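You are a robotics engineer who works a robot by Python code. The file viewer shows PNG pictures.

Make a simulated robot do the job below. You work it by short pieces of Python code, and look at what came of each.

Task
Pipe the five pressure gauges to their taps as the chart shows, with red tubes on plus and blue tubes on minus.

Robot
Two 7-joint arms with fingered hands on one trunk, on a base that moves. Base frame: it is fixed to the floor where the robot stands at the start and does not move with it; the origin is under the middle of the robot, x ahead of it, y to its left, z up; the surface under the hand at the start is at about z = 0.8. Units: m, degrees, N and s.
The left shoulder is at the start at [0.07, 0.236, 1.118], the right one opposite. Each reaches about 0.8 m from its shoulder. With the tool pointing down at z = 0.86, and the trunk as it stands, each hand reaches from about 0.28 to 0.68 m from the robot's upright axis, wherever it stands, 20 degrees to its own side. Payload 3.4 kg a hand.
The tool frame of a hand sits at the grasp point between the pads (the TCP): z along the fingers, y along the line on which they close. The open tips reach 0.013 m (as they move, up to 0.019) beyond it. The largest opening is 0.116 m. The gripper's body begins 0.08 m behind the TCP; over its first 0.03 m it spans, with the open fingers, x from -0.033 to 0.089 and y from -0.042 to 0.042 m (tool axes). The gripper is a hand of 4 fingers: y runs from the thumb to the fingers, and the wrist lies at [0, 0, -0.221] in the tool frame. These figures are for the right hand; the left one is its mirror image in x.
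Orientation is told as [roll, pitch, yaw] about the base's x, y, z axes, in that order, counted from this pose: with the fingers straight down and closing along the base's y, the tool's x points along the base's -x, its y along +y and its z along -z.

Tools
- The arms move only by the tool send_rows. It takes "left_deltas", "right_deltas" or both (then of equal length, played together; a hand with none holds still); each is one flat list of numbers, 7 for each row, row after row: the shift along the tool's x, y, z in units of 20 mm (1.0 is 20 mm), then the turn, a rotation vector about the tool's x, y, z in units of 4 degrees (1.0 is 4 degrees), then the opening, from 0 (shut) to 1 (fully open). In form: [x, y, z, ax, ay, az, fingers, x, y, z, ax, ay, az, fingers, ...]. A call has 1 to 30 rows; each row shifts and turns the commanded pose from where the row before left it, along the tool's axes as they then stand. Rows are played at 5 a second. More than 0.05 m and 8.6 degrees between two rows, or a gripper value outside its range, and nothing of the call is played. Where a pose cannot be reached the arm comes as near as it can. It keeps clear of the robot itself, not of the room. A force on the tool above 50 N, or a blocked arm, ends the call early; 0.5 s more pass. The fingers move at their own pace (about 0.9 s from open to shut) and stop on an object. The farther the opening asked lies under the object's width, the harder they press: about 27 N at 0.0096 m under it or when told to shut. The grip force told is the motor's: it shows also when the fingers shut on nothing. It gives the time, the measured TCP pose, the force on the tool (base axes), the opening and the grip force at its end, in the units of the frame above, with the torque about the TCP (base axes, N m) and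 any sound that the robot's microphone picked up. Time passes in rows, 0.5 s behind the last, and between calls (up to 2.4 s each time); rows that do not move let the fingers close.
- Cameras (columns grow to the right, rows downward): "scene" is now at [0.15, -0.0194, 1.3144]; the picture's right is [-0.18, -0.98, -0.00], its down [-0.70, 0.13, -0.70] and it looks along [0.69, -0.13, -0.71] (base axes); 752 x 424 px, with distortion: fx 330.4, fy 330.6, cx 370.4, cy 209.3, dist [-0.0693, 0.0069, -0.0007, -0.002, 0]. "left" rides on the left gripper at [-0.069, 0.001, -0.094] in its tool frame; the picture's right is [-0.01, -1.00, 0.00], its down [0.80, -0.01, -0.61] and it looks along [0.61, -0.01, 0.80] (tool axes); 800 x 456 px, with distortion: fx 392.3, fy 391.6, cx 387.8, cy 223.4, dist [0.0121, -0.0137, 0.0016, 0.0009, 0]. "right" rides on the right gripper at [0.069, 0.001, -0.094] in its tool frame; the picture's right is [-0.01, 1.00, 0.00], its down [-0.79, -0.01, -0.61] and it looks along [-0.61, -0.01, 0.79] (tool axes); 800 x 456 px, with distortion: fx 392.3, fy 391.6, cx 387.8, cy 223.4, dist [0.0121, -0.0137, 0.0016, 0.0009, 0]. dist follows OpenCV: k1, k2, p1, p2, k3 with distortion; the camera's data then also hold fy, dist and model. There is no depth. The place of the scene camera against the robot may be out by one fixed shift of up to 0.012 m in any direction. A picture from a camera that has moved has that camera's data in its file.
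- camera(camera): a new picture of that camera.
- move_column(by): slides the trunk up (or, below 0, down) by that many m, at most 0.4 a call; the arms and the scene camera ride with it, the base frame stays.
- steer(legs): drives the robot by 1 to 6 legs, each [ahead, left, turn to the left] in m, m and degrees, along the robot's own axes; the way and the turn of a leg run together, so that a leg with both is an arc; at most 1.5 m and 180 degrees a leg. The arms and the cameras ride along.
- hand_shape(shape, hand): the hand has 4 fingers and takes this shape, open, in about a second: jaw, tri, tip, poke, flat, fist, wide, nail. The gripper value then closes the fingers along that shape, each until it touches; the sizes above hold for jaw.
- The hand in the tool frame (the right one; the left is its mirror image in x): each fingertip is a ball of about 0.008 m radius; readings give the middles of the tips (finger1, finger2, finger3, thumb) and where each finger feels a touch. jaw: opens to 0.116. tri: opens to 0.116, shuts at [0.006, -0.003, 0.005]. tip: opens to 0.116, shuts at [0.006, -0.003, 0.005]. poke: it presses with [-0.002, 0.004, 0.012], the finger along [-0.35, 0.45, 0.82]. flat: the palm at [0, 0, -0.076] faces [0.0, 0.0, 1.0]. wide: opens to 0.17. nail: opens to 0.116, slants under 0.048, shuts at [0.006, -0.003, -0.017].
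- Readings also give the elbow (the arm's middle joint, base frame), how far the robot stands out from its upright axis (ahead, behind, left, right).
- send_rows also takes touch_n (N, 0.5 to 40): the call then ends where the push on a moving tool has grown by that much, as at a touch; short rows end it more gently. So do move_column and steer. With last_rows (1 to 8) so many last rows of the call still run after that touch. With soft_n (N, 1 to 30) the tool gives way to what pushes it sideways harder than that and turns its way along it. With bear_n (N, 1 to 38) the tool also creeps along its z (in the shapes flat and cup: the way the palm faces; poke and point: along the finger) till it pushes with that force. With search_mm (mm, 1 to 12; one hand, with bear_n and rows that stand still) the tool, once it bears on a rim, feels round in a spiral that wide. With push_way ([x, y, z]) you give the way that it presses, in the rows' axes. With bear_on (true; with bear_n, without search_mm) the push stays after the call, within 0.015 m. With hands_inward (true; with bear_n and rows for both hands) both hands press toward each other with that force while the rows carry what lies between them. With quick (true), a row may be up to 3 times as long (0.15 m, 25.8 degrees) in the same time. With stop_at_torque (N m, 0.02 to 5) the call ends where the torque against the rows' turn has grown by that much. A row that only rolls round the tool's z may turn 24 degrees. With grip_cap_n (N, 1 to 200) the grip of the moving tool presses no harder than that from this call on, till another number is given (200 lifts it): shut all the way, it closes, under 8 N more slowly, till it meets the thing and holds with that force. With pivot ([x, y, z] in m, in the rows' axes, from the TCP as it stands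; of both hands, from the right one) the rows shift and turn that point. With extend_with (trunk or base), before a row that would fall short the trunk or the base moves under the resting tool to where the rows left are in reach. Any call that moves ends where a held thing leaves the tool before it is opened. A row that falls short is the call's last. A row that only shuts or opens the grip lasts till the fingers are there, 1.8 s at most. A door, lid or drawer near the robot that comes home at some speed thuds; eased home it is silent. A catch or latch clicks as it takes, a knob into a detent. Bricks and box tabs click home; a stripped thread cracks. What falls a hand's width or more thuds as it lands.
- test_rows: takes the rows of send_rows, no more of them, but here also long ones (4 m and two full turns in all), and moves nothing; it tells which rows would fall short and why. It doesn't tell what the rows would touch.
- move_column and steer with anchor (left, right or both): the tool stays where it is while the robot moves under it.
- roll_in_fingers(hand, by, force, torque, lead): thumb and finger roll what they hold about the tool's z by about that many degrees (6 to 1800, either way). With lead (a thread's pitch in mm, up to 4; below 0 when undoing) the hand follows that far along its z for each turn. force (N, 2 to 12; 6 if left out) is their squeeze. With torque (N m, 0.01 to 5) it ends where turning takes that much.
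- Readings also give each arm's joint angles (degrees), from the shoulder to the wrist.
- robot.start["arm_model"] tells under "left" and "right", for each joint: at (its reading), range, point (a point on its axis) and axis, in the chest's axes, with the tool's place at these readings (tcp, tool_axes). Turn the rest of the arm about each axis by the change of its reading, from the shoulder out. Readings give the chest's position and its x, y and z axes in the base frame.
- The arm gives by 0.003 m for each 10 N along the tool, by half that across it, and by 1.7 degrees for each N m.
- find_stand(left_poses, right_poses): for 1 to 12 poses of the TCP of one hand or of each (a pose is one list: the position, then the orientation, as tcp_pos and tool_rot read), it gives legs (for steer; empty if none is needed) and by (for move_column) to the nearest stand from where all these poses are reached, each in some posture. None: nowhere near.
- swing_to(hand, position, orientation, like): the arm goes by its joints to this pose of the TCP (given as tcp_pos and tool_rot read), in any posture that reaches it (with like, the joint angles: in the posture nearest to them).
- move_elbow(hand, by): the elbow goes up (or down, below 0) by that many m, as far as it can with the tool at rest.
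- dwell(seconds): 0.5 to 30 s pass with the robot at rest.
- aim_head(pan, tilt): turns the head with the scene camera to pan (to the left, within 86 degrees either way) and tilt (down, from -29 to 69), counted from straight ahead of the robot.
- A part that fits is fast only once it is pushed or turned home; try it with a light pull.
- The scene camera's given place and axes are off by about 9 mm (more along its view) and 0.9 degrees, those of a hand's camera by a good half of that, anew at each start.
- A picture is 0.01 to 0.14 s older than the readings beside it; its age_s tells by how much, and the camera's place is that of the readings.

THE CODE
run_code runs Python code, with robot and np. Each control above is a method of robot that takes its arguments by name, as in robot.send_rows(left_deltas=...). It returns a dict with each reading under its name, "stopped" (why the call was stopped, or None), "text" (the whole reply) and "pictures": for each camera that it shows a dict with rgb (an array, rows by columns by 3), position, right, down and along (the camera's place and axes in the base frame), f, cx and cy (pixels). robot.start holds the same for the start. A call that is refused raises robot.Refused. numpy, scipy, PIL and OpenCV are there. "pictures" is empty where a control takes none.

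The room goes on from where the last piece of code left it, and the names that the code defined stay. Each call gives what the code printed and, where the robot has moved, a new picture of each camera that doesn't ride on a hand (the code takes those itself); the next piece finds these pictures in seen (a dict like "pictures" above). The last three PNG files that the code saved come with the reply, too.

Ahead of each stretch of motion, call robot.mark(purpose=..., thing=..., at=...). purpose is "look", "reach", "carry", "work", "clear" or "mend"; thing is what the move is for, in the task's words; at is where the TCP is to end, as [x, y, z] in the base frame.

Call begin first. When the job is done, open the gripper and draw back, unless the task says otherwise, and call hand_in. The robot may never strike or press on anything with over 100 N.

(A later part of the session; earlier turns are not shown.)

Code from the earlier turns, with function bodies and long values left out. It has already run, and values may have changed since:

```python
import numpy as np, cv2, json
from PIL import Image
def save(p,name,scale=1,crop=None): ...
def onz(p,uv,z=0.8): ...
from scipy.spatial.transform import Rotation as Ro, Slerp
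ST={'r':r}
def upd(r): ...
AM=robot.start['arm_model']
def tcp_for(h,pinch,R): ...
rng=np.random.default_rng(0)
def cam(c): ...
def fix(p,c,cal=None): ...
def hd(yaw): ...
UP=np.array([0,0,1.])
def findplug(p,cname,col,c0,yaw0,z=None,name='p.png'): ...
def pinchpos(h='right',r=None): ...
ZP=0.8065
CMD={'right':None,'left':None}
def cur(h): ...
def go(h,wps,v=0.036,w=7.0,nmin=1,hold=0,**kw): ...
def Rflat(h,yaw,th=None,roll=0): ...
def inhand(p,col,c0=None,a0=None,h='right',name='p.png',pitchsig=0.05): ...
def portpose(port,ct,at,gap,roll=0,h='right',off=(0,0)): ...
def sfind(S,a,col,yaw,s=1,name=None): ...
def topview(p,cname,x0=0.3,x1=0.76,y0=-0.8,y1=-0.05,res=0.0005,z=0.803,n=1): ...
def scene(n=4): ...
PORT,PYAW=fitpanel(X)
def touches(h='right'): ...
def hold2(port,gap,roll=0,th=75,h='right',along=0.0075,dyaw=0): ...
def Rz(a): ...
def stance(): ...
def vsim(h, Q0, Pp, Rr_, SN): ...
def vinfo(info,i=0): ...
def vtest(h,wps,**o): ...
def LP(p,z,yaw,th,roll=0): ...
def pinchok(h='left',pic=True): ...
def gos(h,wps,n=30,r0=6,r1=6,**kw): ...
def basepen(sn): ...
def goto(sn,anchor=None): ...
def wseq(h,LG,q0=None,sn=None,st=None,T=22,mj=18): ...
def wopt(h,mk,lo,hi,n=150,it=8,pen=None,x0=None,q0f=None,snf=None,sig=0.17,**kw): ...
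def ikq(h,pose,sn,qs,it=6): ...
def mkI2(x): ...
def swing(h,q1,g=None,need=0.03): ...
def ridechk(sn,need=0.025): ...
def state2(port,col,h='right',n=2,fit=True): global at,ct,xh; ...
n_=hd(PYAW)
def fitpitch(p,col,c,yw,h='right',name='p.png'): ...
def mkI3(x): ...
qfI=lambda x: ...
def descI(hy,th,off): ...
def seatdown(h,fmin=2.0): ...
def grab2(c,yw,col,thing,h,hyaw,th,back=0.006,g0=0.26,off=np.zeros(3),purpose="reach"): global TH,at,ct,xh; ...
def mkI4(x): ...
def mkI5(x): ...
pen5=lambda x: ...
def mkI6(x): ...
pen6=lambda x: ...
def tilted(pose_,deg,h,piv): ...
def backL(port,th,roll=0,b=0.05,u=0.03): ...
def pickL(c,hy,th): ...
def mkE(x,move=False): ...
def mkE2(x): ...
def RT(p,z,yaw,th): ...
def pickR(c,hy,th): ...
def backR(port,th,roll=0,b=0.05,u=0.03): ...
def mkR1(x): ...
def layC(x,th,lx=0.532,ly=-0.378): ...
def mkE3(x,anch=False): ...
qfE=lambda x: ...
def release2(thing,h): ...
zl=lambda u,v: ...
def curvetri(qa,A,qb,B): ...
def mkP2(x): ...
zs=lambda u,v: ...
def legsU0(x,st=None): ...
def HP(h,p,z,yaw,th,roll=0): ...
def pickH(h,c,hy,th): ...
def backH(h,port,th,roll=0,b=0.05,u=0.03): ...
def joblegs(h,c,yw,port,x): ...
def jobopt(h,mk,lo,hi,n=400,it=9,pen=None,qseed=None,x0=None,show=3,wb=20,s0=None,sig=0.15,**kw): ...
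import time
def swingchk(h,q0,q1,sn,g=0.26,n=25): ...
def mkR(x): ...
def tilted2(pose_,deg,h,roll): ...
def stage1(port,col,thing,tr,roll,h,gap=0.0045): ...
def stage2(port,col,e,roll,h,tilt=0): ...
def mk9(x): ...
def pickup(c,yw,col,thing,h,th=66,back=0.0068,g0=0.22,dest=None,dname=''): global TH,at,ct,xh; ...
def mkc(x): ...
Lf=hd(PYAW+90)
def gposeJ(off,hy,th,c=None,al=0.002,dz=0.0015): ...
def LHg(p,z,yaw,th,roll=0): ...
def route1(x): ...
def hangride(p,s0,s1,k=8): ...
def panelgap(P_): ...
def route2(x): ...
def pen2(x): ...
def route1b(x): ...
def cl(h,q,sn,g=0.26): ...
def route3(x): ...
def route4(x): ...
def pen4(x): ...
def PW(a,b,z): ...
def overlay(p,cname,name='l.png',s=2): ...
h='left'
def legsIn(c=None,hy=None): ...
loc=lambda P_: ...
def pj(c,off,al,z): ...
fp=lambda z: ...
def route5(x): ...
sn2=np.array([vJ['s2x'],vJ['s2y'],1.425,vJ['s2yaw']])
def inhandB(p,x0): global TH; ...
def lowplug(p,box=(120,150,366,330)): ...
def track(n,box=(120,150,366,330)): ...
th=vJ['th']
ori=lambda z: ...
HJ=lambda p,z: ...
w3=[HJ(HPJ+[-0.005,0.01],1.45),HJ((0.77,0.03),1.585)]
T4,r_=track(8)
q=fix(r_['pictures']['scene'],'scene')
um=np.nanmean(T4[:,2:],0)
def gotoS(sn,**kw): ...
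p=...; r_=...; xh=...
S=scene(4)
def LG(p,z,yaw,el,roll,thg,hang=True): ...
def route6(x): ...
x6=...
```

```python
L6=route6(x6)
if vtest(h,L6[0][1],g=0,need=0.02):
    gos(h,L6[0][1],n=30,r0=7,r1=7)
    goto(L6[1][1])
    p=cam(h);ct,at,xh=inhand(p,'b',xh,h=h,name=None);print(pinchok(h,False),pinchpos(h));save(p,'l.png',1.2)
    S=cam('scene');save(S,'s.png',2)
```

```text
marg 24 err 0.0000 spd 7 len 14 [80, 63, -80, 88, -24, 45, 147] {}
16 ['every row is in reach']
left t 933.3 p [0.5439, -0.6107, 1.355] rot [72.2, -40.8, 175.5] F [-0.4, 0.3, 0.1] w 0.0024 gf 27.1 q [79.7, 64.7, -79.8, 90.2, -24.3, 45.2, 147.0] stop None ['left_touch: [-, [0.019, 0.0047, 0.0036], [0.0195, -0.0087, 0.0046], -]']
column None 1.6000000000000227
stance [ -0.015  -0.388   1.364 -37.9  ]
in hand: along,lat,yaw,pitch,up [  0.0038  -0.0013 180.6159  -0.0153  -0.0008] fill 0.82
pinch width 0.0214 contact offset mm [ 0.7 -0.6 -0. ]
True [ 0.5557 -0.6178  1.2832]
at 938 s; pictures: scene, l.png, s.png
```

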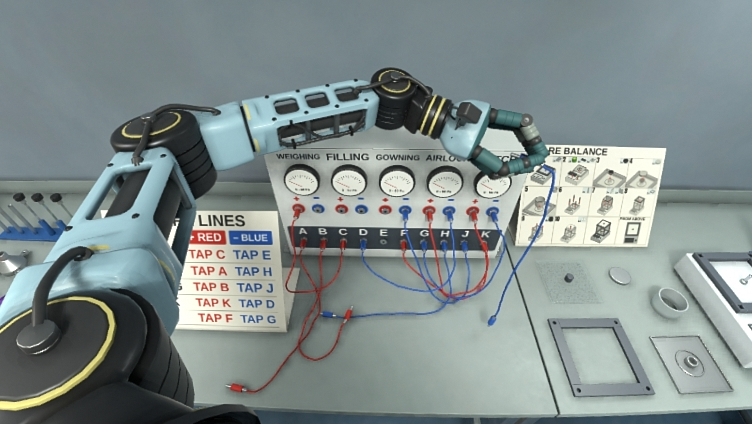

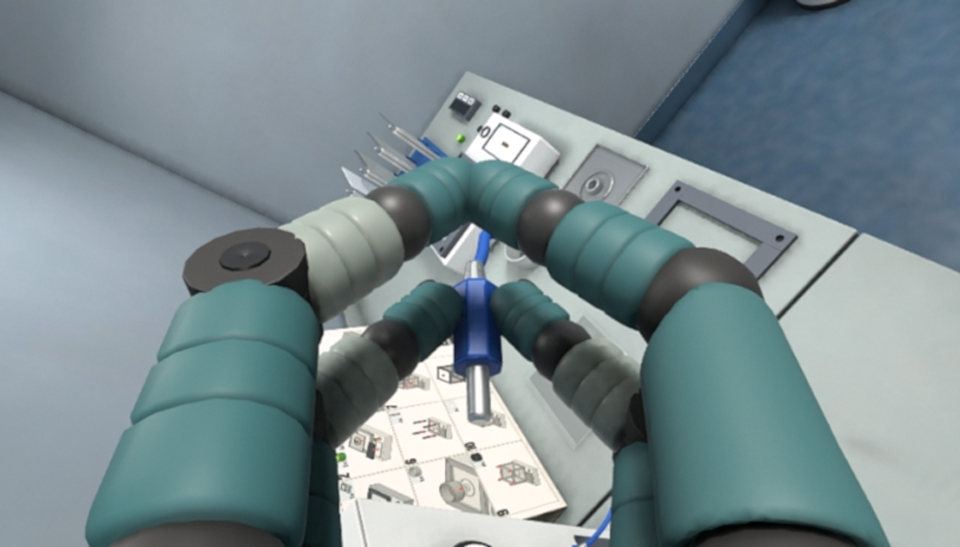

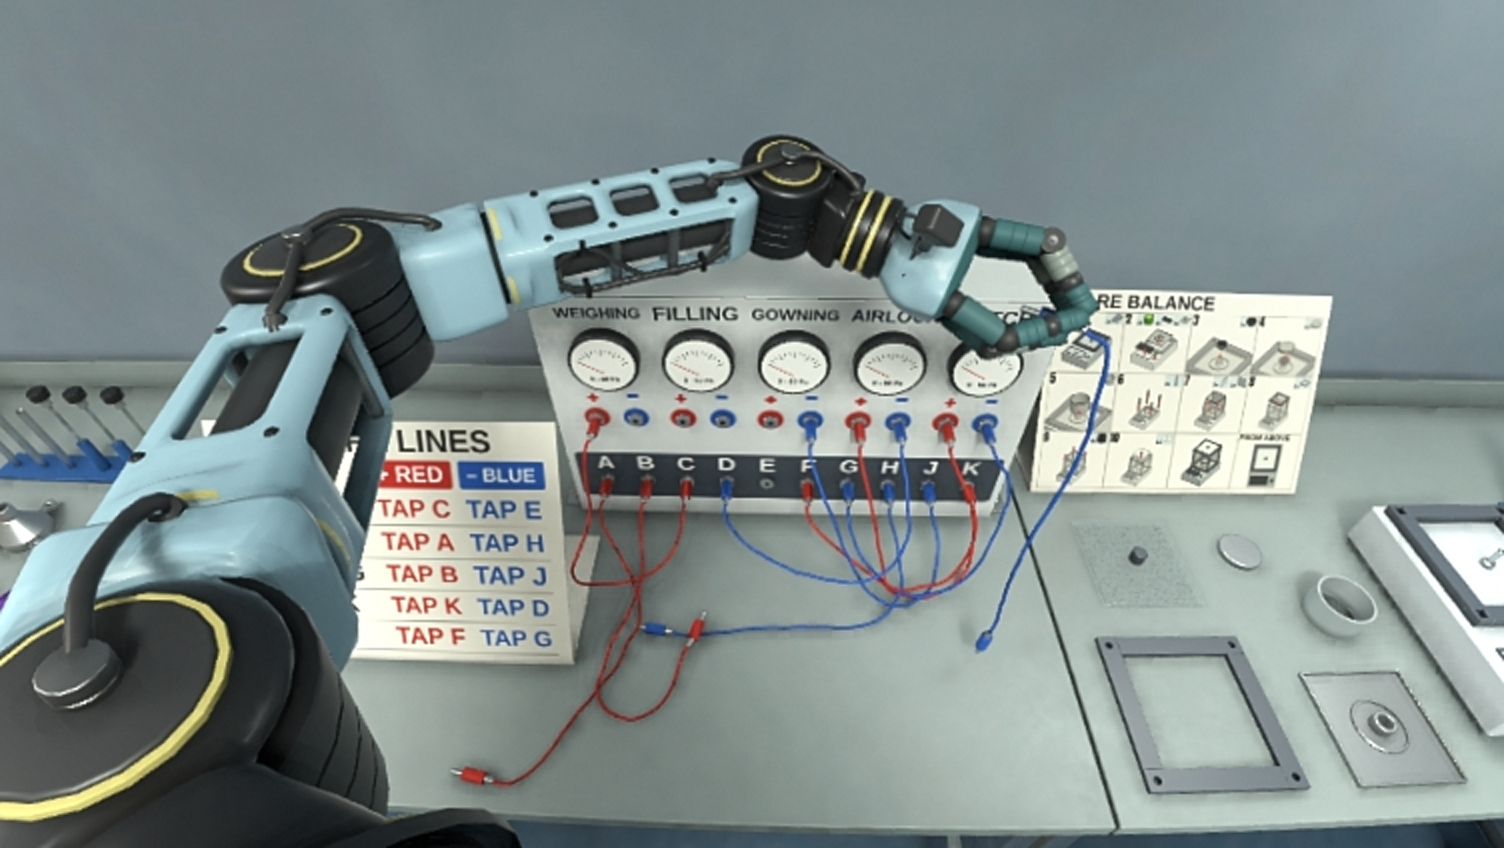

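```python
w=L6[2][1]
if vtest(h,w,g=0,need=0.02):
    gos(h,w,n=28,r0=5,r1=4)
    p=cam(h);ct,at,xh=inhand(p,'b',xh,h=h,name=None);print(pinchok(h,False),pinchpos(h));save(p,'l.png',1.2)
    S=scene(2);save(S,'s.png',2)
```

```text
marg 32 err 0.0000 spd 6 len 10 [42, 75, -88, 105, -4, 28, 126] {}
12 ['every row is in reach']
left t 944.3 p [0.3993, -0.4901, 1.0026] rot [29.4, -63.1, -140.0] F [-0.1, -0.2, 0.9] w 0.0024 gf 27.2 q [40.8, 75.8, -88.3, 106.3, -3.9, 29.2, 125.4] stop None ['left_touch: [-, [0.0194, 0.0052, 0.0048], [0.0195, -0.0078, 0.0052], -]']
in hand: along,lat,yaw,pitch,up [  0.0039  -0.0017 179.2461  -0.0159  -0.0008] fill 0.86
pinch width 0.0214 contact offset mm [ 1.  -0.5  0.1]
True [ 0.4045 -0.489   0.9837]
at 945 s; pictures: scene, l.png, s.png
```

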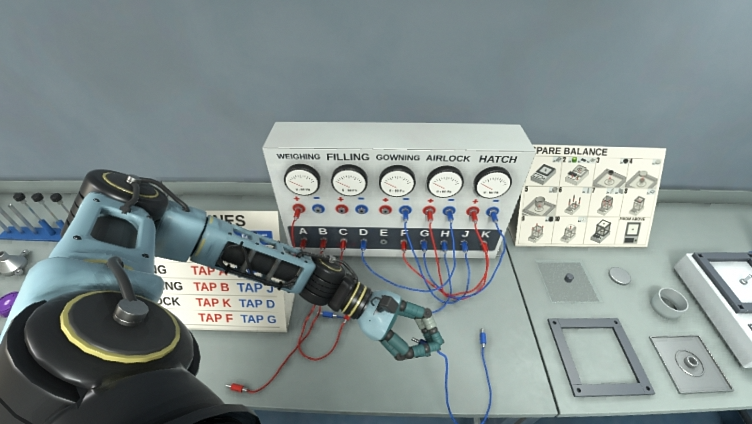

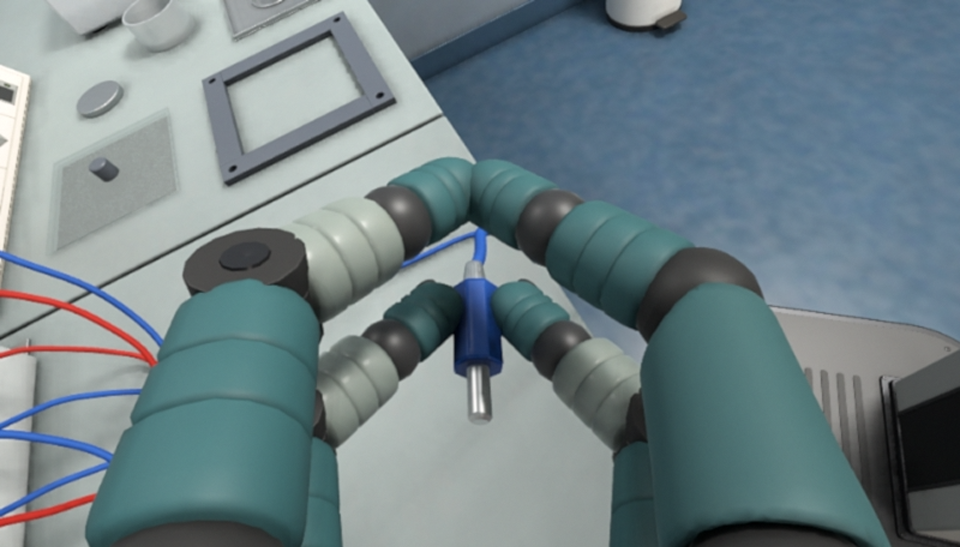

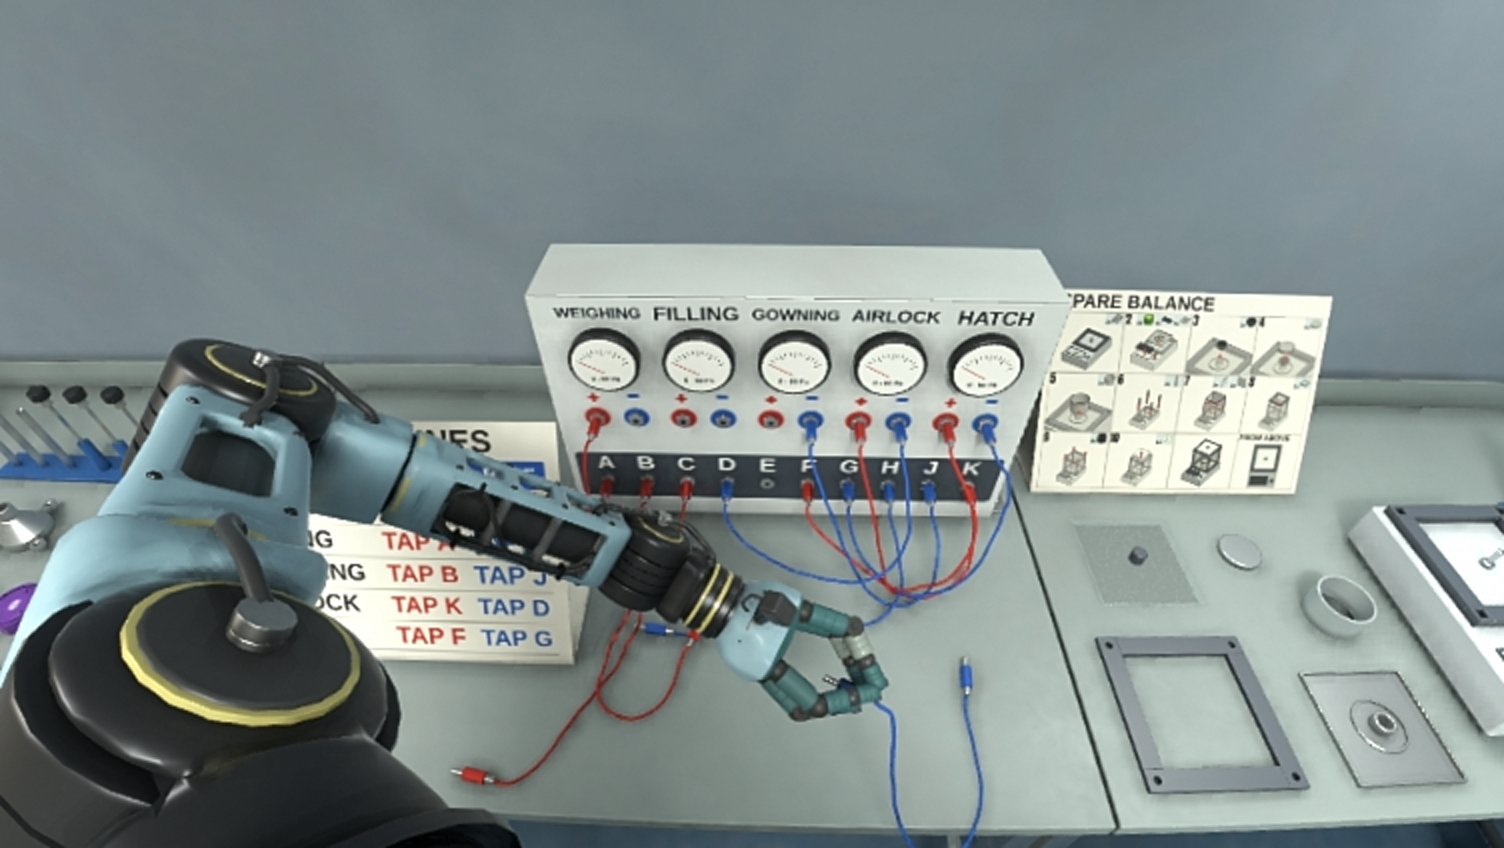

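```python
def layend(ce,ye):
    ce=np.array(ce);return [('rows',[LP(ce+0.035*hd(ye)[:2]-[0.022,0],0.88,ye-4,th),LP(ce,ZP+0.012,ye,th),LP(ce,ZP+0.0015,ye,th)],{'g':0}),('rows',[LP(ce-0.02*hd(ye)[:2],0.92,ye,th)],{'g':0.3})]
for ce,ye in (((0.49,-0.375),-88),((0.48,-0.375),-92),((0.495,-0.39),-92),((0.47,-0.365),-90)):
    print(ce,ye);sc,info=wseq(h,[layend(ce,ye)]);vinfo(info)
```

```text
(0.49, -0.375) -88
  marg 38 err 0.0000 spd 13 len 6 [22, 58, -84, 61, 20, 42, 117] {'chart': 0.028}
  marg 51 err 0.0000 spd 12 len 3 [25, 82, -83, 92, 20, 34, 120] {'chart': 0.03}
(0.48, -0.375) -92
  marg 38 err 0.0000 spd 13 len 6 [23, 58, -86, 61, 16, 44, 118] {'chart': 0.026}
  marg 48 err 0.0000 spd 12 len 3 [28, 82, -85, 91, 14, 36, 123] {'chart': 0.028}
(0.495, -0.39) -92
  marg 39 err 0.0000 spd 13 len 6 [25, 55, -86, 57, 14, 44, 122] {'chart': 0.021}
  marg 43 err 0.0000 spd 13 len 3 [31, 79, -86, 89, 11, 35, 128] {'chart': 0.023}
(0.47, -0.365) -90
  marg 38 err 0.0000 spd 12 len 6 [21, 60, -86, 64, 21, 42, 114] {}
  marg 49 err 0.0000 spd 12 len 3 [24, 84, -84, 94, 20, 35, 117] {}
at 945 s; pictures: none, as the robot has not moved
```

```python
Le=layend((0.485,-0.375),-89);w=Le[0][1]
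if vtest(h,w,g=0,need=0.015):
    gos(h,w[:2],n=14,r0=3,r1=4)
    t,R=cur(h);go(h,[(t-UP*0.017,R)],v=0.004,touch_n=2.5);print(pinchpos(h),touches(h))
    if pinchpos(h)[2]<ZP+0.005:
        t,R=cur(h);robot.mark(purpose="clear",thing="blue tube laid on the bench",at=[float(v) for v in Le[1][1][0][0]])
        go(h,[(t+UP*0.0005,R,0.12),(t+UP*0.001,R,0.24)],nmin=2,hold=1)
        go(h,[(t+UP*0.03+Lf*0.003,R,0.26),(*Le[1][1][0],0.26)],v=0.025)
    p=cam(h);save(p,'l.png',1.2);S=scene(3);save(S,'s.png',2)
```

```text
marg 46 err 0.0000 spd 11 len 6 [22, 58, -85, 62, 19, 42, 117] {'chart': 0.03}
8 ['every row is in reach']
left t 948.3 p [0.4808, -0.379, 0.8355] rot [-0.6, -59.8, -88.5] F [-0.2, 0.5, 1.1] w 0.0024 gf 27.0 q [21.7, 61.4, -84.2, 67.1, 20.1, 40.9, 116.7] stop None ['left_touch: [-, [0.018, 0.0049, 0.0042], [0.0191, -0.0082, 0.0049], -]']
left t 950.0 p [0.481, -0.3785, 0.8292] rot [-0.7, -59.8, -88.4] F [-0.6, 0.7, 0.4] w 0.0027 gf 27.4 q [21.5, 59.7, -84.3, 64.5, 20.0, 41.8, 116.8] stop stopped in row 5 (left hand): the force on the tool changed by as much as was asked; the commanded pose now lies on the row's line, as far along as the tool got ['left_touch: [-, [0.0197, 0.0046, 0.0048], [0.0191, -0.0076, 0.005], -]', "stopped in row 5 (left hand): the force on the tool changed by as much as was asked; the commanded pose now lies on the row's line, as far along as the tool got"]
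[ 0.4808 -0.3733  0.8103] [None, [0.0197, 0.0046, 0.0048], [0.0191, -0.0076, 0.005], None]
left t 951.7 p [0.4797, -0.378, 0.8289] rot [-0.5, -59.8, -88.4] F [1.0, -0.9, -0.1] w 0.0271 gf 0.0 q [21.2, 59.9, -84.2, 64.8, 20.1, 41.8, 116.5] stop None []
left t 953.5 p [0.478, -0.3626, 0.9382] rot [0.7, -59.8, -89.7] F [0.4, 0.3, -0.3] w 0.0292 gf 0.1 q [23.0, 83.2, -81.9, 94.6, 20.6, 33.9, 118.7] stop None []
at 954 s; pictures: scene, l.png, s.png
```

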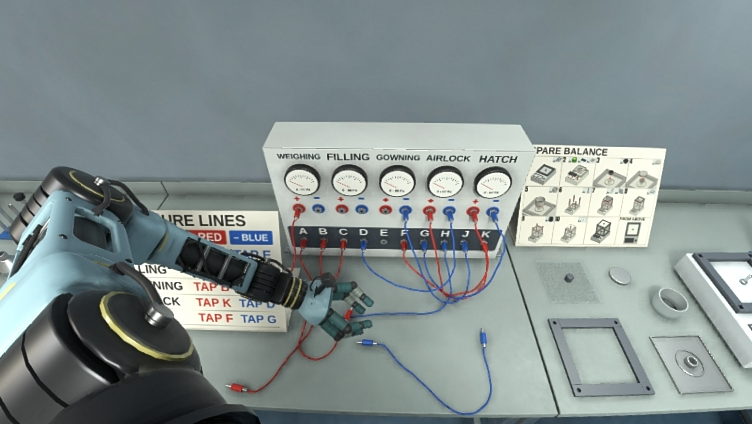

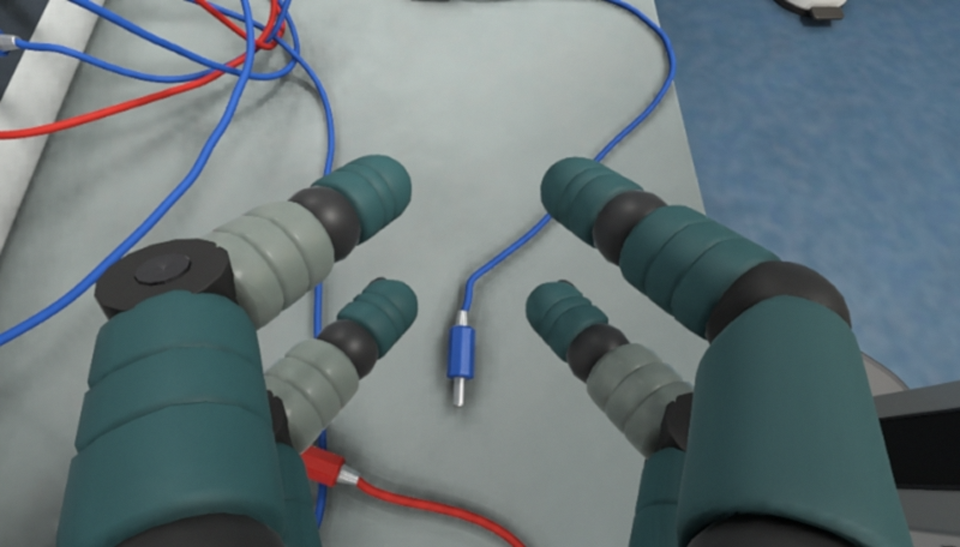

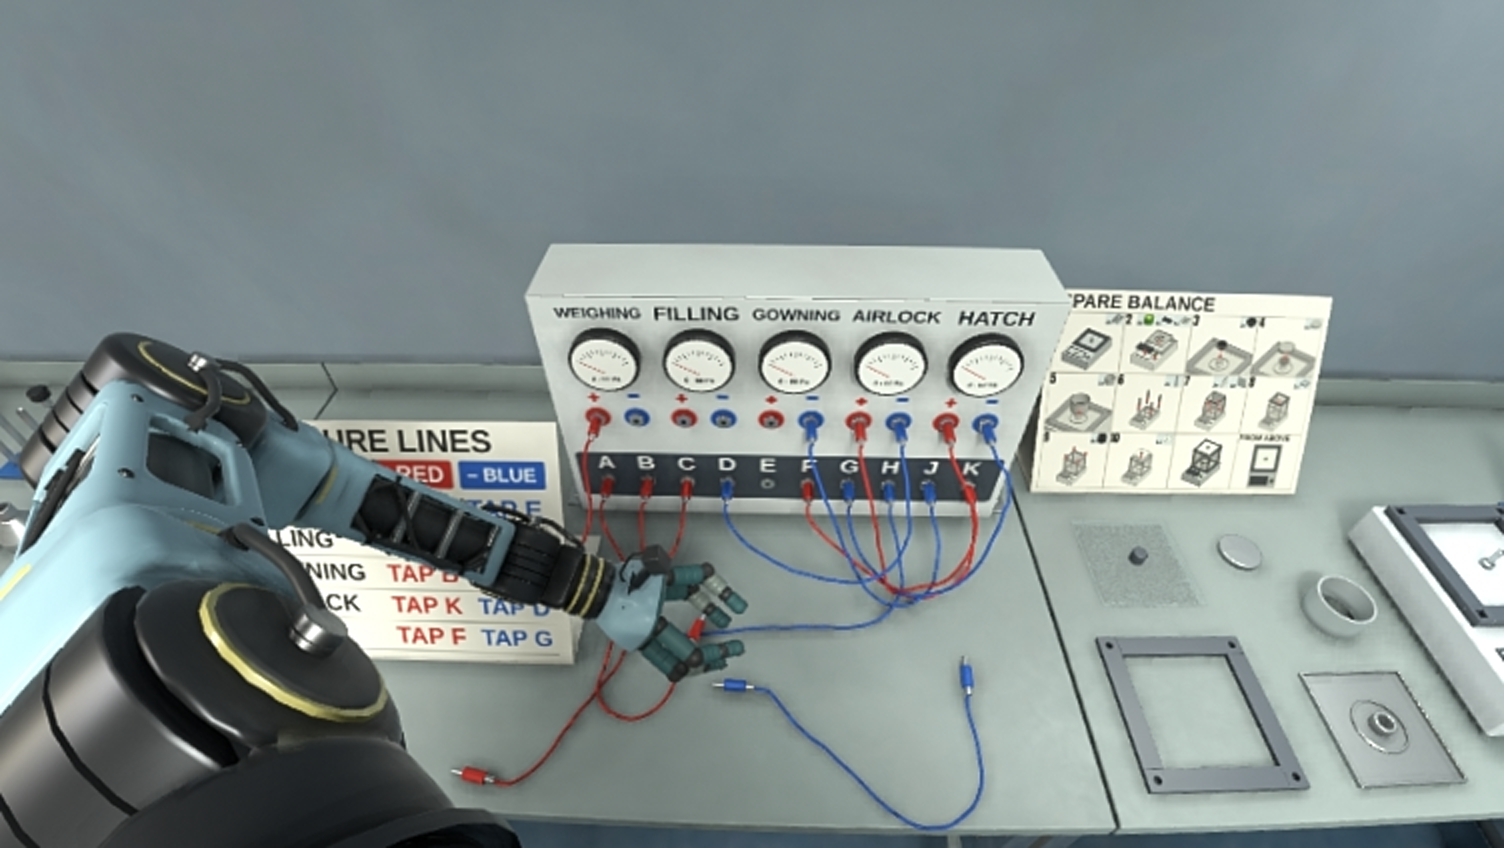

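```python
S=scene(6)
C1,Y1=sfind(S,(966/2,680/2),'b',8,name=None);C2,Y2=sfind(S,(735/2,686/2),'b',90,name=None);CA,YA=sfind(S,(473/2,775/2),'r',80,name=None)
CI=np.array([0.547,-0.314,ZP]);YI=-11;CC=np.array([0.547,-0.263,ZP]);YC=88
def jl2(h,c,yw,port,x):
    th,roll,mx,my,mz,mf,mr=x[:7];pk=pickH(h,c,yw,th);pp=hold2(port,0.03,roll,th+1,h=h,along=0.006)
    mid=c[:2]+np.array([mx,my])*(PORT[port][:2]-[0.11,0]-c[:2]);z=0.85+mz*(PORT[port][2]+0.01-0.85)
    L=[('rows',[pk[1]],{'g':0.24,'want':0.015}),('rows',[HP(h,c[:2]-0.006*hd(yw)[:2],ZP+0.04,yw,th),HP(h,mid,z,yw+(PYAW-yw)*mf,th,roll*mr),pp],{'g':0,'want':0.02}),
       ('rows',[hold2(port,-0.0133,roll,th+3,h=h,along=0.006)],{'g':0,'skip':('panel','gauges')}),('rows',backH(h,port,th+3,roll,0.04,0.025),{'g':0.22,'skip':('panel','gauges')})]
    return pk[0],L
def multiopt(h,jobs,slo,shi,n=200,it=10,seeds=None,s0=None,x0=None,sig=0.15,**kw):
    rg=np.array(AM[h]['range']);slo=np.array(slo,float);shi=np.array(shi,float);SN=rng.uniform(slo,shi,(n,4))
    if x0 is not None: SN=np.clip(np.array(x0)+rng.normal(0,sig,(n,4))*(shi-slo),slo,shi);SN[0]=x0
    JB=[(np.array([65,j[3][0],0.1,0.1,0.5,0.2,0]),np.array([68,j[3][1],0.9,1.0,1,1,1])) for j in jobs]
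    XS=[rng.uniform(a,b,(n,7)) for a,b in JB];QS=[np.clip(np.array(sd)+rng.normal(0,18,(n,7)),rg[:,0],rg[:,1]) if sd is not None else rng.uniform(rg[:,0]*.8+10,rg[:,1]*.8,(n,7)) for sd in seeds]
    for k in range(it):
        SC=[];INF=[]
        for ji,j in enumerate(jobs):
            M=[jl2(h,j[0],j[1],j[2],x) for x in XS[ji]];Pp=np.array([m[0][0] for m in M])[:,None].repeat(6,1);Rr=np.array([m[0][1] for m in M])[:,None].repeat(6,1)
            Q,E,*_=vsim(h,QS[ji],Pp,Rr,SN);QS[ji]=Q[:,-1];sc,info=wseq(h,[m[1] for m in M],q0=QS[ji],sn=SN,T=12,**kw);SC.append(sc-E[:,-1]*3000);INF.append(info)
        SC=np.array(SC);tot=SC.sum(0)-np.array([basepen(s) for s in SN])*3000
        if s0 is not None: tot-=8*(np.hypot(*(SN[:,:2]-s0[:2]).T)+0.004*abs(SN[:,3]-s0[3]))
        o=np.argsort(-tot)
        if k<it-1:
            ne=n//10;el=o[:ne];jx=el[rng.integers(0,ne,n)];jx[:ne]=el;nz=(np.arange(n)>=ne)[:,None];f=0.15**(k/max(it-2,1))
            SN0=SN;SN=np.clip(SN[jx]+nz*rng.normal(0,1,(n,4))*(shi-slo)*sig*f,slo,shi)
            for ji in range(len(jobs)):
                eb=np.argsort(-SC[ji])[:ne];jj=np.where((rng.random(n)<0.5)&nz[:,0],eb[rng.integers(0,ne,n)],jx);a,b=JB[ji]
                XS[ji]=np.clip(XS[ji][jj]+nz*rng.normal(0,1,(n,7))*(b-a)*0.25*f,a,b);QS[ji]=np.clip(QS[ji][jj]+nz*rng.normal(0,14*f,(n,7)),rg[:,0],rg[:,1])
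    i=o[0];print('stance',SN[i].round(3),'total',tot[i].round(1))
    for ji,j in enumerate(jobs): print(j[2],SC[ji,i].round(1),XS[ji][i].round(2).tolist(),'q0',QS[ji][i].round().astype(int).tolist());vinfo(INF[ji],i)
    return SN[i],[x[i] for x in XS],[q[i] for q in QS]
JOBS=[(C1,Y1,'E',(-5,5)),(C2,Y2,'U1',(10,60)),(CI,YI,'U4',(-10,10)),(CA,YA,'U2',(-10,10)),(CC,YC,'U3',(-10,10))]
t0=time.time()
MO=multiopt('right',JOBS,[-0.08,-0.4,1.15,-20],[0.2,0.05,1.42,35],n=200,it=11,seeds=[[20,90,-80,110,-60,-60,-80],[30,70,-60,90,-120,-40,0],[40,40,-90,90,-50,-80,-110],[40,60,-70,90,-120,-40,0],[40,60,-70,90,-120,-40,0]],s0=stance(),mj=20);print(time.time()-t0)
```

```text
plug [ 0.5039 -0.6425  0.8065] -2.6 fill 0.89
plug [ 0.4777 -0.3682  0.8065] 89.4 fill 0.9
plug [ 0.3518 -0.0957  0.8065] 83.9 fill 0.98
stance [ 0.068 -0.219  1.351 35.   ] total -10.8
E -1.1 [65.0, 0.28, 0.85, 0.68, 0.61, 0.46, 0.32] q0 [-5, 80, -105, 91, -53, -84, -87]
  marg 30 err 0.0000 spd 14 len 1 [-5, 64, -103, 70, -49, -82, -82] {'table': 0.029}
  marg 29 err 0.0000 spd 12 len 9 [21, 71, -87, 96, -36, -64, -127] {}
  marg 44 err 0.0000 spd 7 len 1 [23, 68, -85, 87, -37, -59, -126] {}
  marg 43 err 0.0000 spd 10 len 1 [21, 74, -86, 100, -37, -67, -128] {}
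U1 -1.6 [65.64, 47.69, 0.56, 0.59, 0.6, 0.38, 0.3] q0 [37, 81, -121, 83, -142, -58, -85]
  marg 22 err 0.0000 spd 15 len 1 [27, 63, -120, 62, -132, -69, -86] {'table': 0.028}
  marg 25 err 0.0000 spd 11 len 15 [47, 72, -102, 113, -39, -67, -92] {'gauges': 0.033}
  marg 30 err 0.0000 spd 6 len 1 [49, 69, -101, 106, -37, -63, -91] {}
  marg 27 err 0.0000 spd 8 len 1 [47, 76, -102, 116, -40, -68, -92] {}
U4 -0.9 [68.0, 9.0, 0.73, 0.76, 0.57, 0.97, 0.76] q0 [0, 49, -68, 106, -39, -95, -144]
  marg 20 err 0.0000 spd 13 len 1 [1, 39, -70, 86, -43, -89, -137] {'table': 0.023}
  marg 21 err 0.0000 spd 11 len 7 [1, 92, -62, 119, -36, -65, -121] {'gauges': 0.031}
  marg 25 err 0.0000 spd 6 len 1 [3, 88, -59, 111, -35, -60, -123] {}
  marg 21 err 0.0000 spd 8 len 1 [1, 96, -62, 122, -35, -67, -120] {}
U2 -1.5 [67.57, 7.87, 0.68, 1.0, 0.58, 0.62, 0.62] q0 [6, 55, -80, 109, -88, -23, -152]
  marg 22 err 0.0000 spd 16 len 1 [10, 45, -87, 89, -108, -30, -129] {'table': 0.024}
  marg 20 err 0.0000 spd 10 len 13 [5, 72, -53, 119, -28, -71, -147] {'gauges': 0.031}
  marg 23 err 0.0000 spd 7 len 1 [9, 70, -52, 111, -28, -66, -148] {}
  marg 20 err 0.0000 spd 8 len 1 [5, 76, -53, 123, -28, -73, -147] {}
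U3 -1.9 [65.87, -3.46, 0.48, 0.5, 0.82, 0.31, 0.6] q0 [53, 72, -125, 83, -139, -47, -77]
  marg 21 err 0.0000 spd 15 len 1 [41, 56, -122, 61, -131, -58, -78] {'table': 0.027}
  marg 20 err 0.0000 spd 14 len 13 [64, 80, -119, 121, -20, -75, -144] {'gauges': 0.03}
  marg 23 err 0.0000 spd 7 len 1 [66, 77, -117, 113, -19, -70, -144] {}
  marg 19 err 0.0000 spd 8 len 1 [66, 83, -118, 124, -21, -76, -147] {}
201.7182493209839
at 954 s; pictures: none, as the robot has not moved
```

```python
MO2=multiopt('right',JOBS,[-0.05,-0.3,1.2,-5],[0.18,0.05,1.42,14],n=200,it=11,seeds=MO[2],s0=stance(),x0=[0.08,-0.14,1.35,12],sig=0.25,mj=20)
save(cam('right'),'r.png',1.0)
```

```text
stance [ 0.172 -0.184  1.398 14.   ] total -22.5
E -1.9 [65.21, 1.03, 0.48, 0.25, 0.52, 0.67, 0.71] q0 [14, 71, -117, 82, -64, -78, -95]
  marg 29 err 0.0000 spd 18 len 1 [7, 54, -115, 57, -59, -78, -86] {'table': 0.029}
  marg 29 err 0.0000 spd 16 len 9 [33, 52, -105, 88, -45, -65, -129] {}
  marg 41 err 0.0000 spd 7 len 1 [36, 49, -103, 80, -45, -61, -127] {}
  marg 40 err 0.0000 spd 10 len 1 [34, 55, -105, 93, -46, -67, -131] {}
U1 -9.0 [65.23, 20.96, 0.51, 0.39, 0.62, 0.44, 0.24] q0 [48, 64, -132, 79, -150, -52, -85]
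  marg 14 err 0.0000 spd 19 len 1 [33, 47, -127, 53, -142, -64, -85] {'table': 0.029}
  marg 17 err 0.0000 spd 14 len 13 [36, 47, -93, 111, -35, -71, -138] {'gauges': 0.03, 'chart': 0.023}
  marg 33 err 0.0000 spd 6 len 1 [39, 45, -92, 104, -34, -67, -137] {'chart': 0.023}
  marg 28 err 0.0000 spd 8 len 1 [37, 50, -93, 115, -36, -73, -139] {'chart': 0.026}
U4 -1.2 [67.26, -4.23, 0.84, 0.42, 0.52, 0.3, 0.57] q0 [16, 35, -97, 94, -42, -94, -141]
  marg 21 err 0.0000 spd 15 len 1 [13, 25, -97, 71, -44, -88, -131] {'table': 0.025}
  marg 21 err 0.0000 spd 13 len 7 [33, 69, -94, 116, -40, -69, -150] {'gauges': 0.031}
  marg 21 err 0.0000 spd 6 len 1 [36, 66, -92, 109, -39, -64, -150] {}
  marg 19 err 0.0000 spd 8 len 1 [34, 71, -94, 120, -40, -70, -152] {}
U2 -1.9 [67.25, 7.53, 0.73, 0.82, 0.51, 0.64, 0.13] q0 [30, 36, -119, 96, -86, -32, -151]
  marg 23 err 0.0000 spd 15 len 1 [27, 23, -123, 74, -100, -40, -129] {'table': 0.025}
  marg 20 err 0.0000 spd 12 len 12 [29, 54, -87, 113, -38, -72, -151] {'gauges': 0.031}
  marg 20 err 0.0000 spd 6 len 1 [32, 51, -85, 106, -37, -68, -150] {}
  marg 19 err 0.0000 spd 8 len 1 [29, 56, -86, 117, -38, -74, -152] {}
U3 -4.5 [65.97, 10.0, 0.82, 0.69, 0.57, 0.49, 0.23] q0 [54, 51, -129, 78, -144, -42, -79]
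  marg 18 err 0.0000 spd 20 len 1 [40, 36, -126, 51, -140, -55, -77] {'table': 0.027}
  marg 19 err 0.0000 spd 15 len 13 [32, 64, -92, 116, -39, -67, -142] {'gauges': 0.03}
  marg 28 err 0.0000 spd 6 len 1 [35, 61, -90, 109, -38, -62, -141] {}
  marg 23 err 0.0000 spd 8 len 1 [33, 67, -91, 120, -39, -68, -143] {}
at 954 s; pictures: r.png
```

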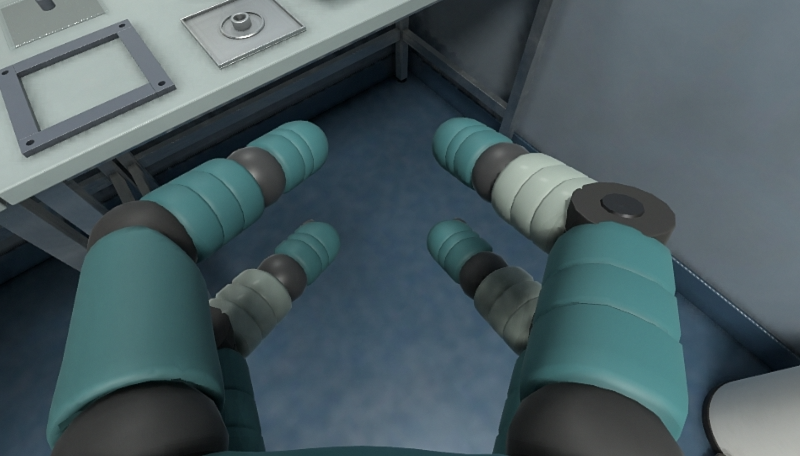

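```python
snF,XF,QF=MO
upd(robot.aim_head(pan=-50,tilt=48));S=scene(2);save(S,'s.png',1.5)
s0=stance();hv=HP('right',C1[:2]-0.02*hd(Y1)[:2],ZP+0.09,Y1,64);qh=ikq('right',hv,snF,QF[0]);print(qh.round())
swingchk('right',ST['r']['right_joint angles'],qh,s0)
sc,info=wseq('right',[[('to',snF)]],q0=qh);vinfo(info)
t,R=cur('left');D=Rz(s0[3])
def mkL(x): return [('rows',[(t+UP*0.05+D@[-0.02,0,0],R),(s0[:3]+D@x[:3],Ro.from_rotvec(UP*np.radians(x[3])).as_matrix()@R)],{'want':0.028}),('to',snF,{'want':0.08})]
xl=wopt('left',mkL,[0.15,0.2,-0.42,-10],[0.4,0.45,-0.2,30],n=60,it=4,mj=20)
```

```text
[  -6.   84. -105.   96.  -54.  -89.  -87.]
{}
  tcp [-0.047 -1.038  1.043] z [ 0.76 -0.53 -0.37] elbow [-0.24 -0.85  1.42]
  tcp [-0.083 -1.034  1.027] z [ 0.71 -0.61 -0.36] elbow [-0.25 -0.85  1.41]
  tcp [-0.119 -1.026  1.01 ] z [ 0.64 -0.67 -0.37] elbow [-0.26 -0.84  1.39]
  tcp [-0.154 -1.014  0.993] z [ 0.57 -0.73 -0.37] elbow [-0.27 -0.84  1.38]
  tcp [-0.187 -0.998  0.977] z [ 0.5  -0.78 -0.38] elbow [-0.27 -0.83  1.37]
  tcp [-0.218 -0.98   0.962] z [ 0.43 -0.81 -0.4 ] elbow [-0.28 -0.83  1.35]
  tcp [-0.246 -0.959  0.949] z [ 0.35 -0.84 -0.41] elbow [-0.28 -0.83  1.34]
  tcp [-0.273 -0.937  0.938] z [ 0.29 -0.86 -0.43] elbow [-0.28 -0.82  1.32]
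  tcp [-0.297 -0.914  0.93 ] z [ 0.23 -0.87 -0.44] elbow [-0.28 -0.82  1.31]
  marg 26 err 0.0000 spd 0 len 18 [-5, 83, -105, 96, -53, -88, -87] {}
score -1.7 x [0.348, 0.333, -0.354, 1.467]
  marg 33 err 0.0000 spd 8 len 2 [24, 99, -82, 110, 24, 32, 118] {}
  marg 33 err 0.0000 spd 0 len 18 [24, 99, -82, 110, 24, 32, 118] {}
at 956 s; pictures: scene, s.png
```

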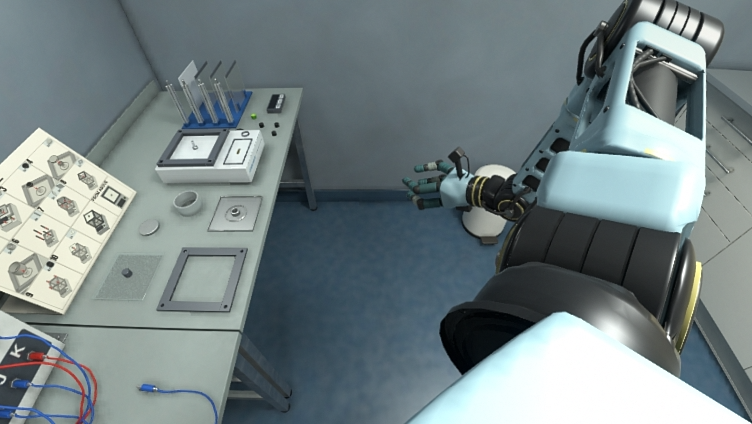

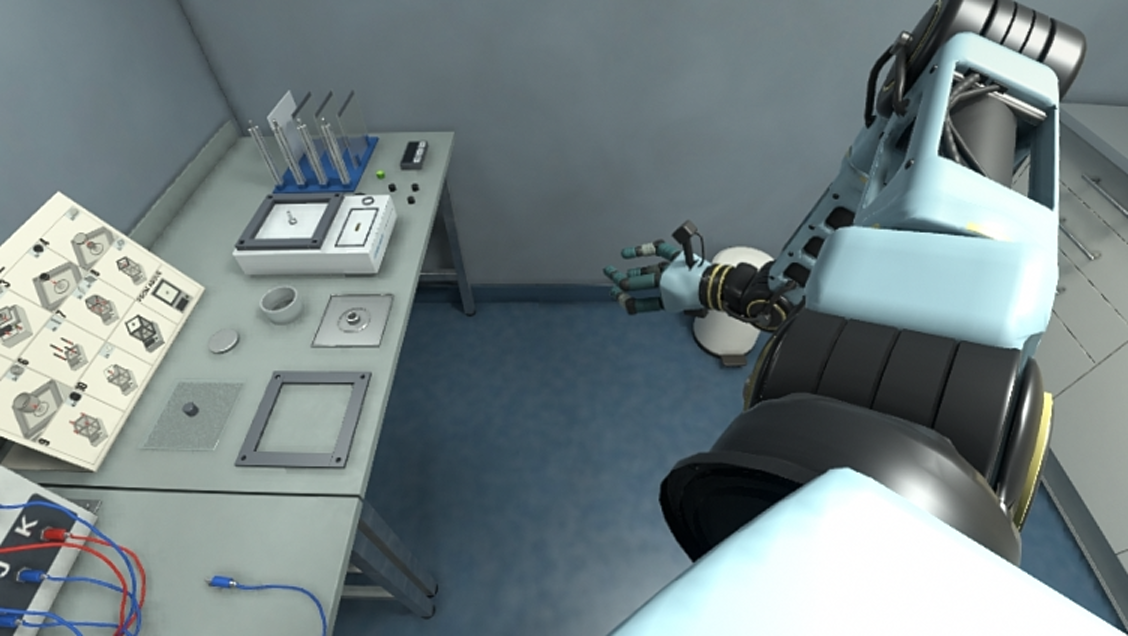

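```python
w=mkL(xl)[0][1];robot.mark(purpose="clear",thing="left hand away from the bench",at=[float(v) for v in w[-1][0]])
if vtest('left',w,need=0.02): go('left',w,v=0.025)
robot.mark(purpose="reach",thing="first plug of the last blue tube",at=[float(v) for v in hv[0]])
h='right'
if swing('right',qh) and ridechk(snF,need=0.04):
    goto(snF)
    p=cam(h);c,yw=findplug(p,h,'b',C1,Y1);save(p,'r.png',1.5);print(fitpitch(p,'b',c,yw,h,name=None),pinchpos(h))
```

```text
marg 33 err 0.0000 spd 8 len 2 [24, 99, -82, 110, 24, 32, 118] {}
4 ['every row is in reach']
left t 957.0 p [0.4604, -0.339, 1.0101] rot [0.1, -59.7, -87.6] F [-0.9, 0.3, -0.3] w 0.0292 gf 0.1 q [23.1, 99.5, -81.8, 111.2, 25.6, 32.9, 117.2] stop None []
{}
None [-8.5, 83.8, -103.2, 96.5, -54.3, -89.0, -87.2]
left {}
right {}
steer None 3.7000000000000455 []
column None 4.7000000000000455
stance [ 0.069 -0.216  1.352 35.   ]
plug [ 0.5099 -0.6438  0.8065] -2.5 fill 0.98
x,y,yaw,pitch [ 0.5097 -0.6438 -2.469   4.9836] 0.98
[ 0.5097 -0.6438 -2.469   4.9836] [ 0.4857 -0.6381  0.8971]
at 964 s; pictures: scene, p.png, r.png
```

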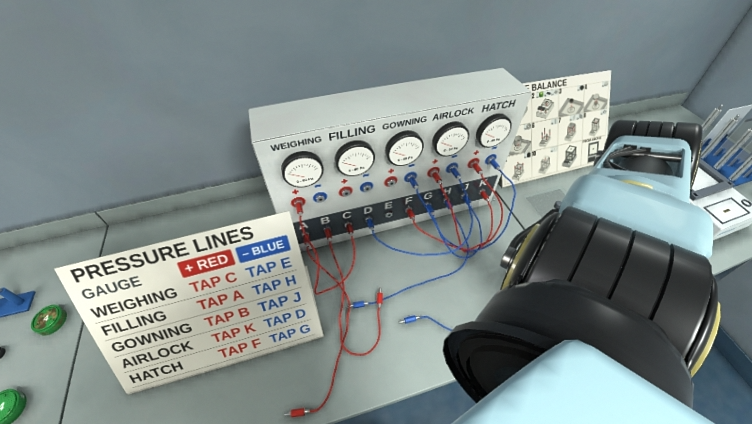

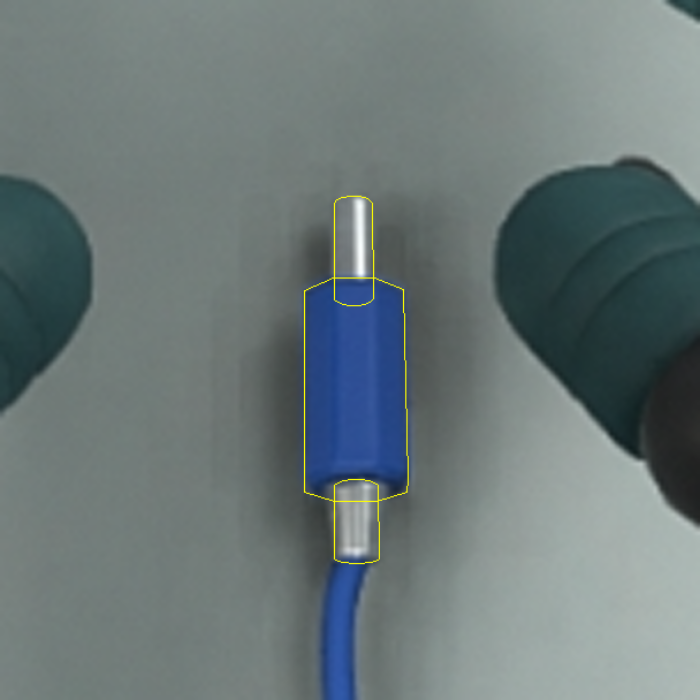

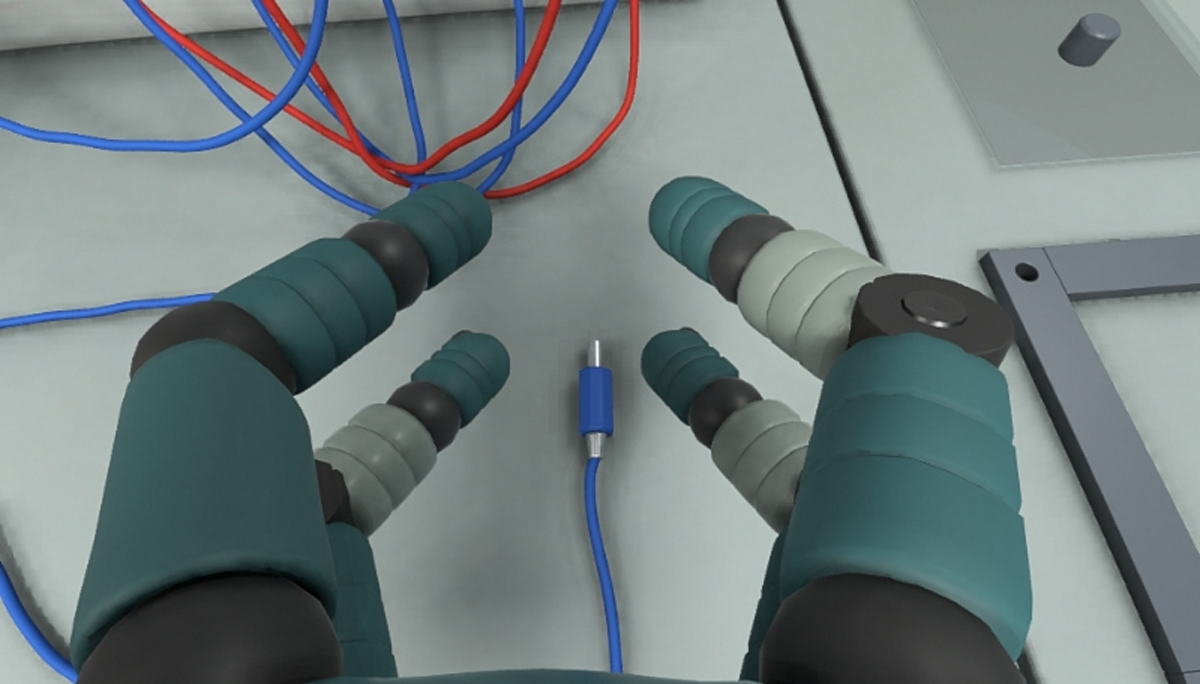

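```python
ok=pickup(c,yw,'b',"first plug of the last blue tube",h,th=66,dest=hold2('E',0.03,0,66)[0],dname="blue tube's plug to tap E");print(ok)
if ok:
    pp=portpose('E',ct,at,0.032,0,h);wc=[HP(h,(0.525,-0.50),0.87,0,66),(pp[0]-n_*0.075+UP*0.012-Lf*0.008,pp[1]),pp]
    if vtest(h,wc,g=0,need=0.012):
        gos(h,wc,n=20,r0=4,r1=5)
        p,tr,e=state2('E','b',h);save(p,'r.png',1.5);print(pinchok(h,False))
```

```text
marg 27 err 0.0000 spd 12 len 2 [-7, 68, -101, 74, -51, -84, -83] {}
4 ['every row is in reach']
right t 965.7 p [0.503, -0.6459, 0.8456] rot [0.3, 65.8, 177.4] F [0.6, -0.6, -0.1] w 0.0255 gf 0.2 q [-8.4, 68.2, -100.6, 74.1, -51.0, -84.2, -83.3] stop None []
plug [ 0.5085 -0.6418  0.8065] -2.4 fill 0.97
x,y,yaw,pitch [ 0.5085 -0.6418 -2.4541  0.1296] 0.97
right t 968.1 p [0.5074, -0.6433, 0.8264] rot [-0.1, 65.7, 177.2] F [0.3, -0.8, 2.1] w 0.0256 gf 0.0 q [-8.3, 64.1, -100.0, 68.2, -50.6, -82.2, -82.3] stop stopped in row 9 (right hand): the force on the tool changed by as much as was asked; the commanded pose now lies on the row's line, as far along as the tool got ['right_touch: [-, -, [-0.0224, -0.0215, 0.0139], -]', "stopped in row 9 (right hand): the force on the tool changed by as much as was asked; the commanded pose now lies on the row's line, as far along as the tool got"]
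right t 970.0 p [0.5074, -0.6426, 0.8262] rot [0.2, 65.8, 177.5] F [-1.5, 0.1, 0.6] w 0.0034 gf 27.3 q [-8.3, 64.1, -100.0, 68.1, -50.6, -82.2, -82.3] stop None ['right_touch: [-, [-0.0191, 0.0072, 0.0041], [-0.0182, -0.0061, 0.0056], -]']
z 0.8070257690847613 0.806820115110476
in hand: along,lat,yaw,pitch,up [ 0.0039 -0.0004 -0.4509  0.3017 -0.0007] fill 0.97
pinch width 0.0217 contact offset mm [0.2 0.6 0.8]
right t 971.3 p [0.5077, -0.6426, 0.8555] rot [0.3, 65.7, 177.5] F [-0.1, 0.0, -0.3] w 0.0034 gf 27.3 q [-8.2, 71.0, -100.0, 78.0, -51.4, -84.3, -84.5] stop None ['right_touch: [-, [-0.0189, 0.0072, 0.0038], [-0.0177, -0.0056, 0.0037], -]']
in hand: along,lat,yaw,pitch,up [ 0.0039 -0.0005 -0.427   0.3039 -0.0007] fill 0.96
pinch width 0.0217 contact offset mm [ 0.5  0.8 -0.3]
True
  marg 28 err 0.0000 spd 7 len 9 [18, 72, -83, 96, -37, -63, -127] {}
11 ['every row is in reach']
right t 976.1 p [0.6795, -0.3956, 0.8934] rot [0.9, 65.6, -176.3] F [0.0, 0.4, -0.2] w 0.0034 gf 26.9 q [15.7, 72.5, -81.5, 96.8, -38.5, -63.9, -128.2] stop None ['right_touch: [-, [-0.019, 0.0074, 0.0034], [-0.0175, -0.0061, 0.0041], -]']
in hand: along,lat,yaw,pitch,up [ 0.0038 -0.0005 -0.1326  0.3035 -0.0007] fill 0.95
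locate ['E'] shift mm [-1.2  0.4 -1.1] rot [0.   0.01 0.  ] res px 0.1
gap,lat,up [33.7  0.8 -0.9] ang [0.6 0. ] F [0.0, 0.4, -0.2]
pinch width 0.0217 contact offset mm [ 0.5  0.7 -0.3]
True
at 976 s; pictures: scene, p.png, r.png
```

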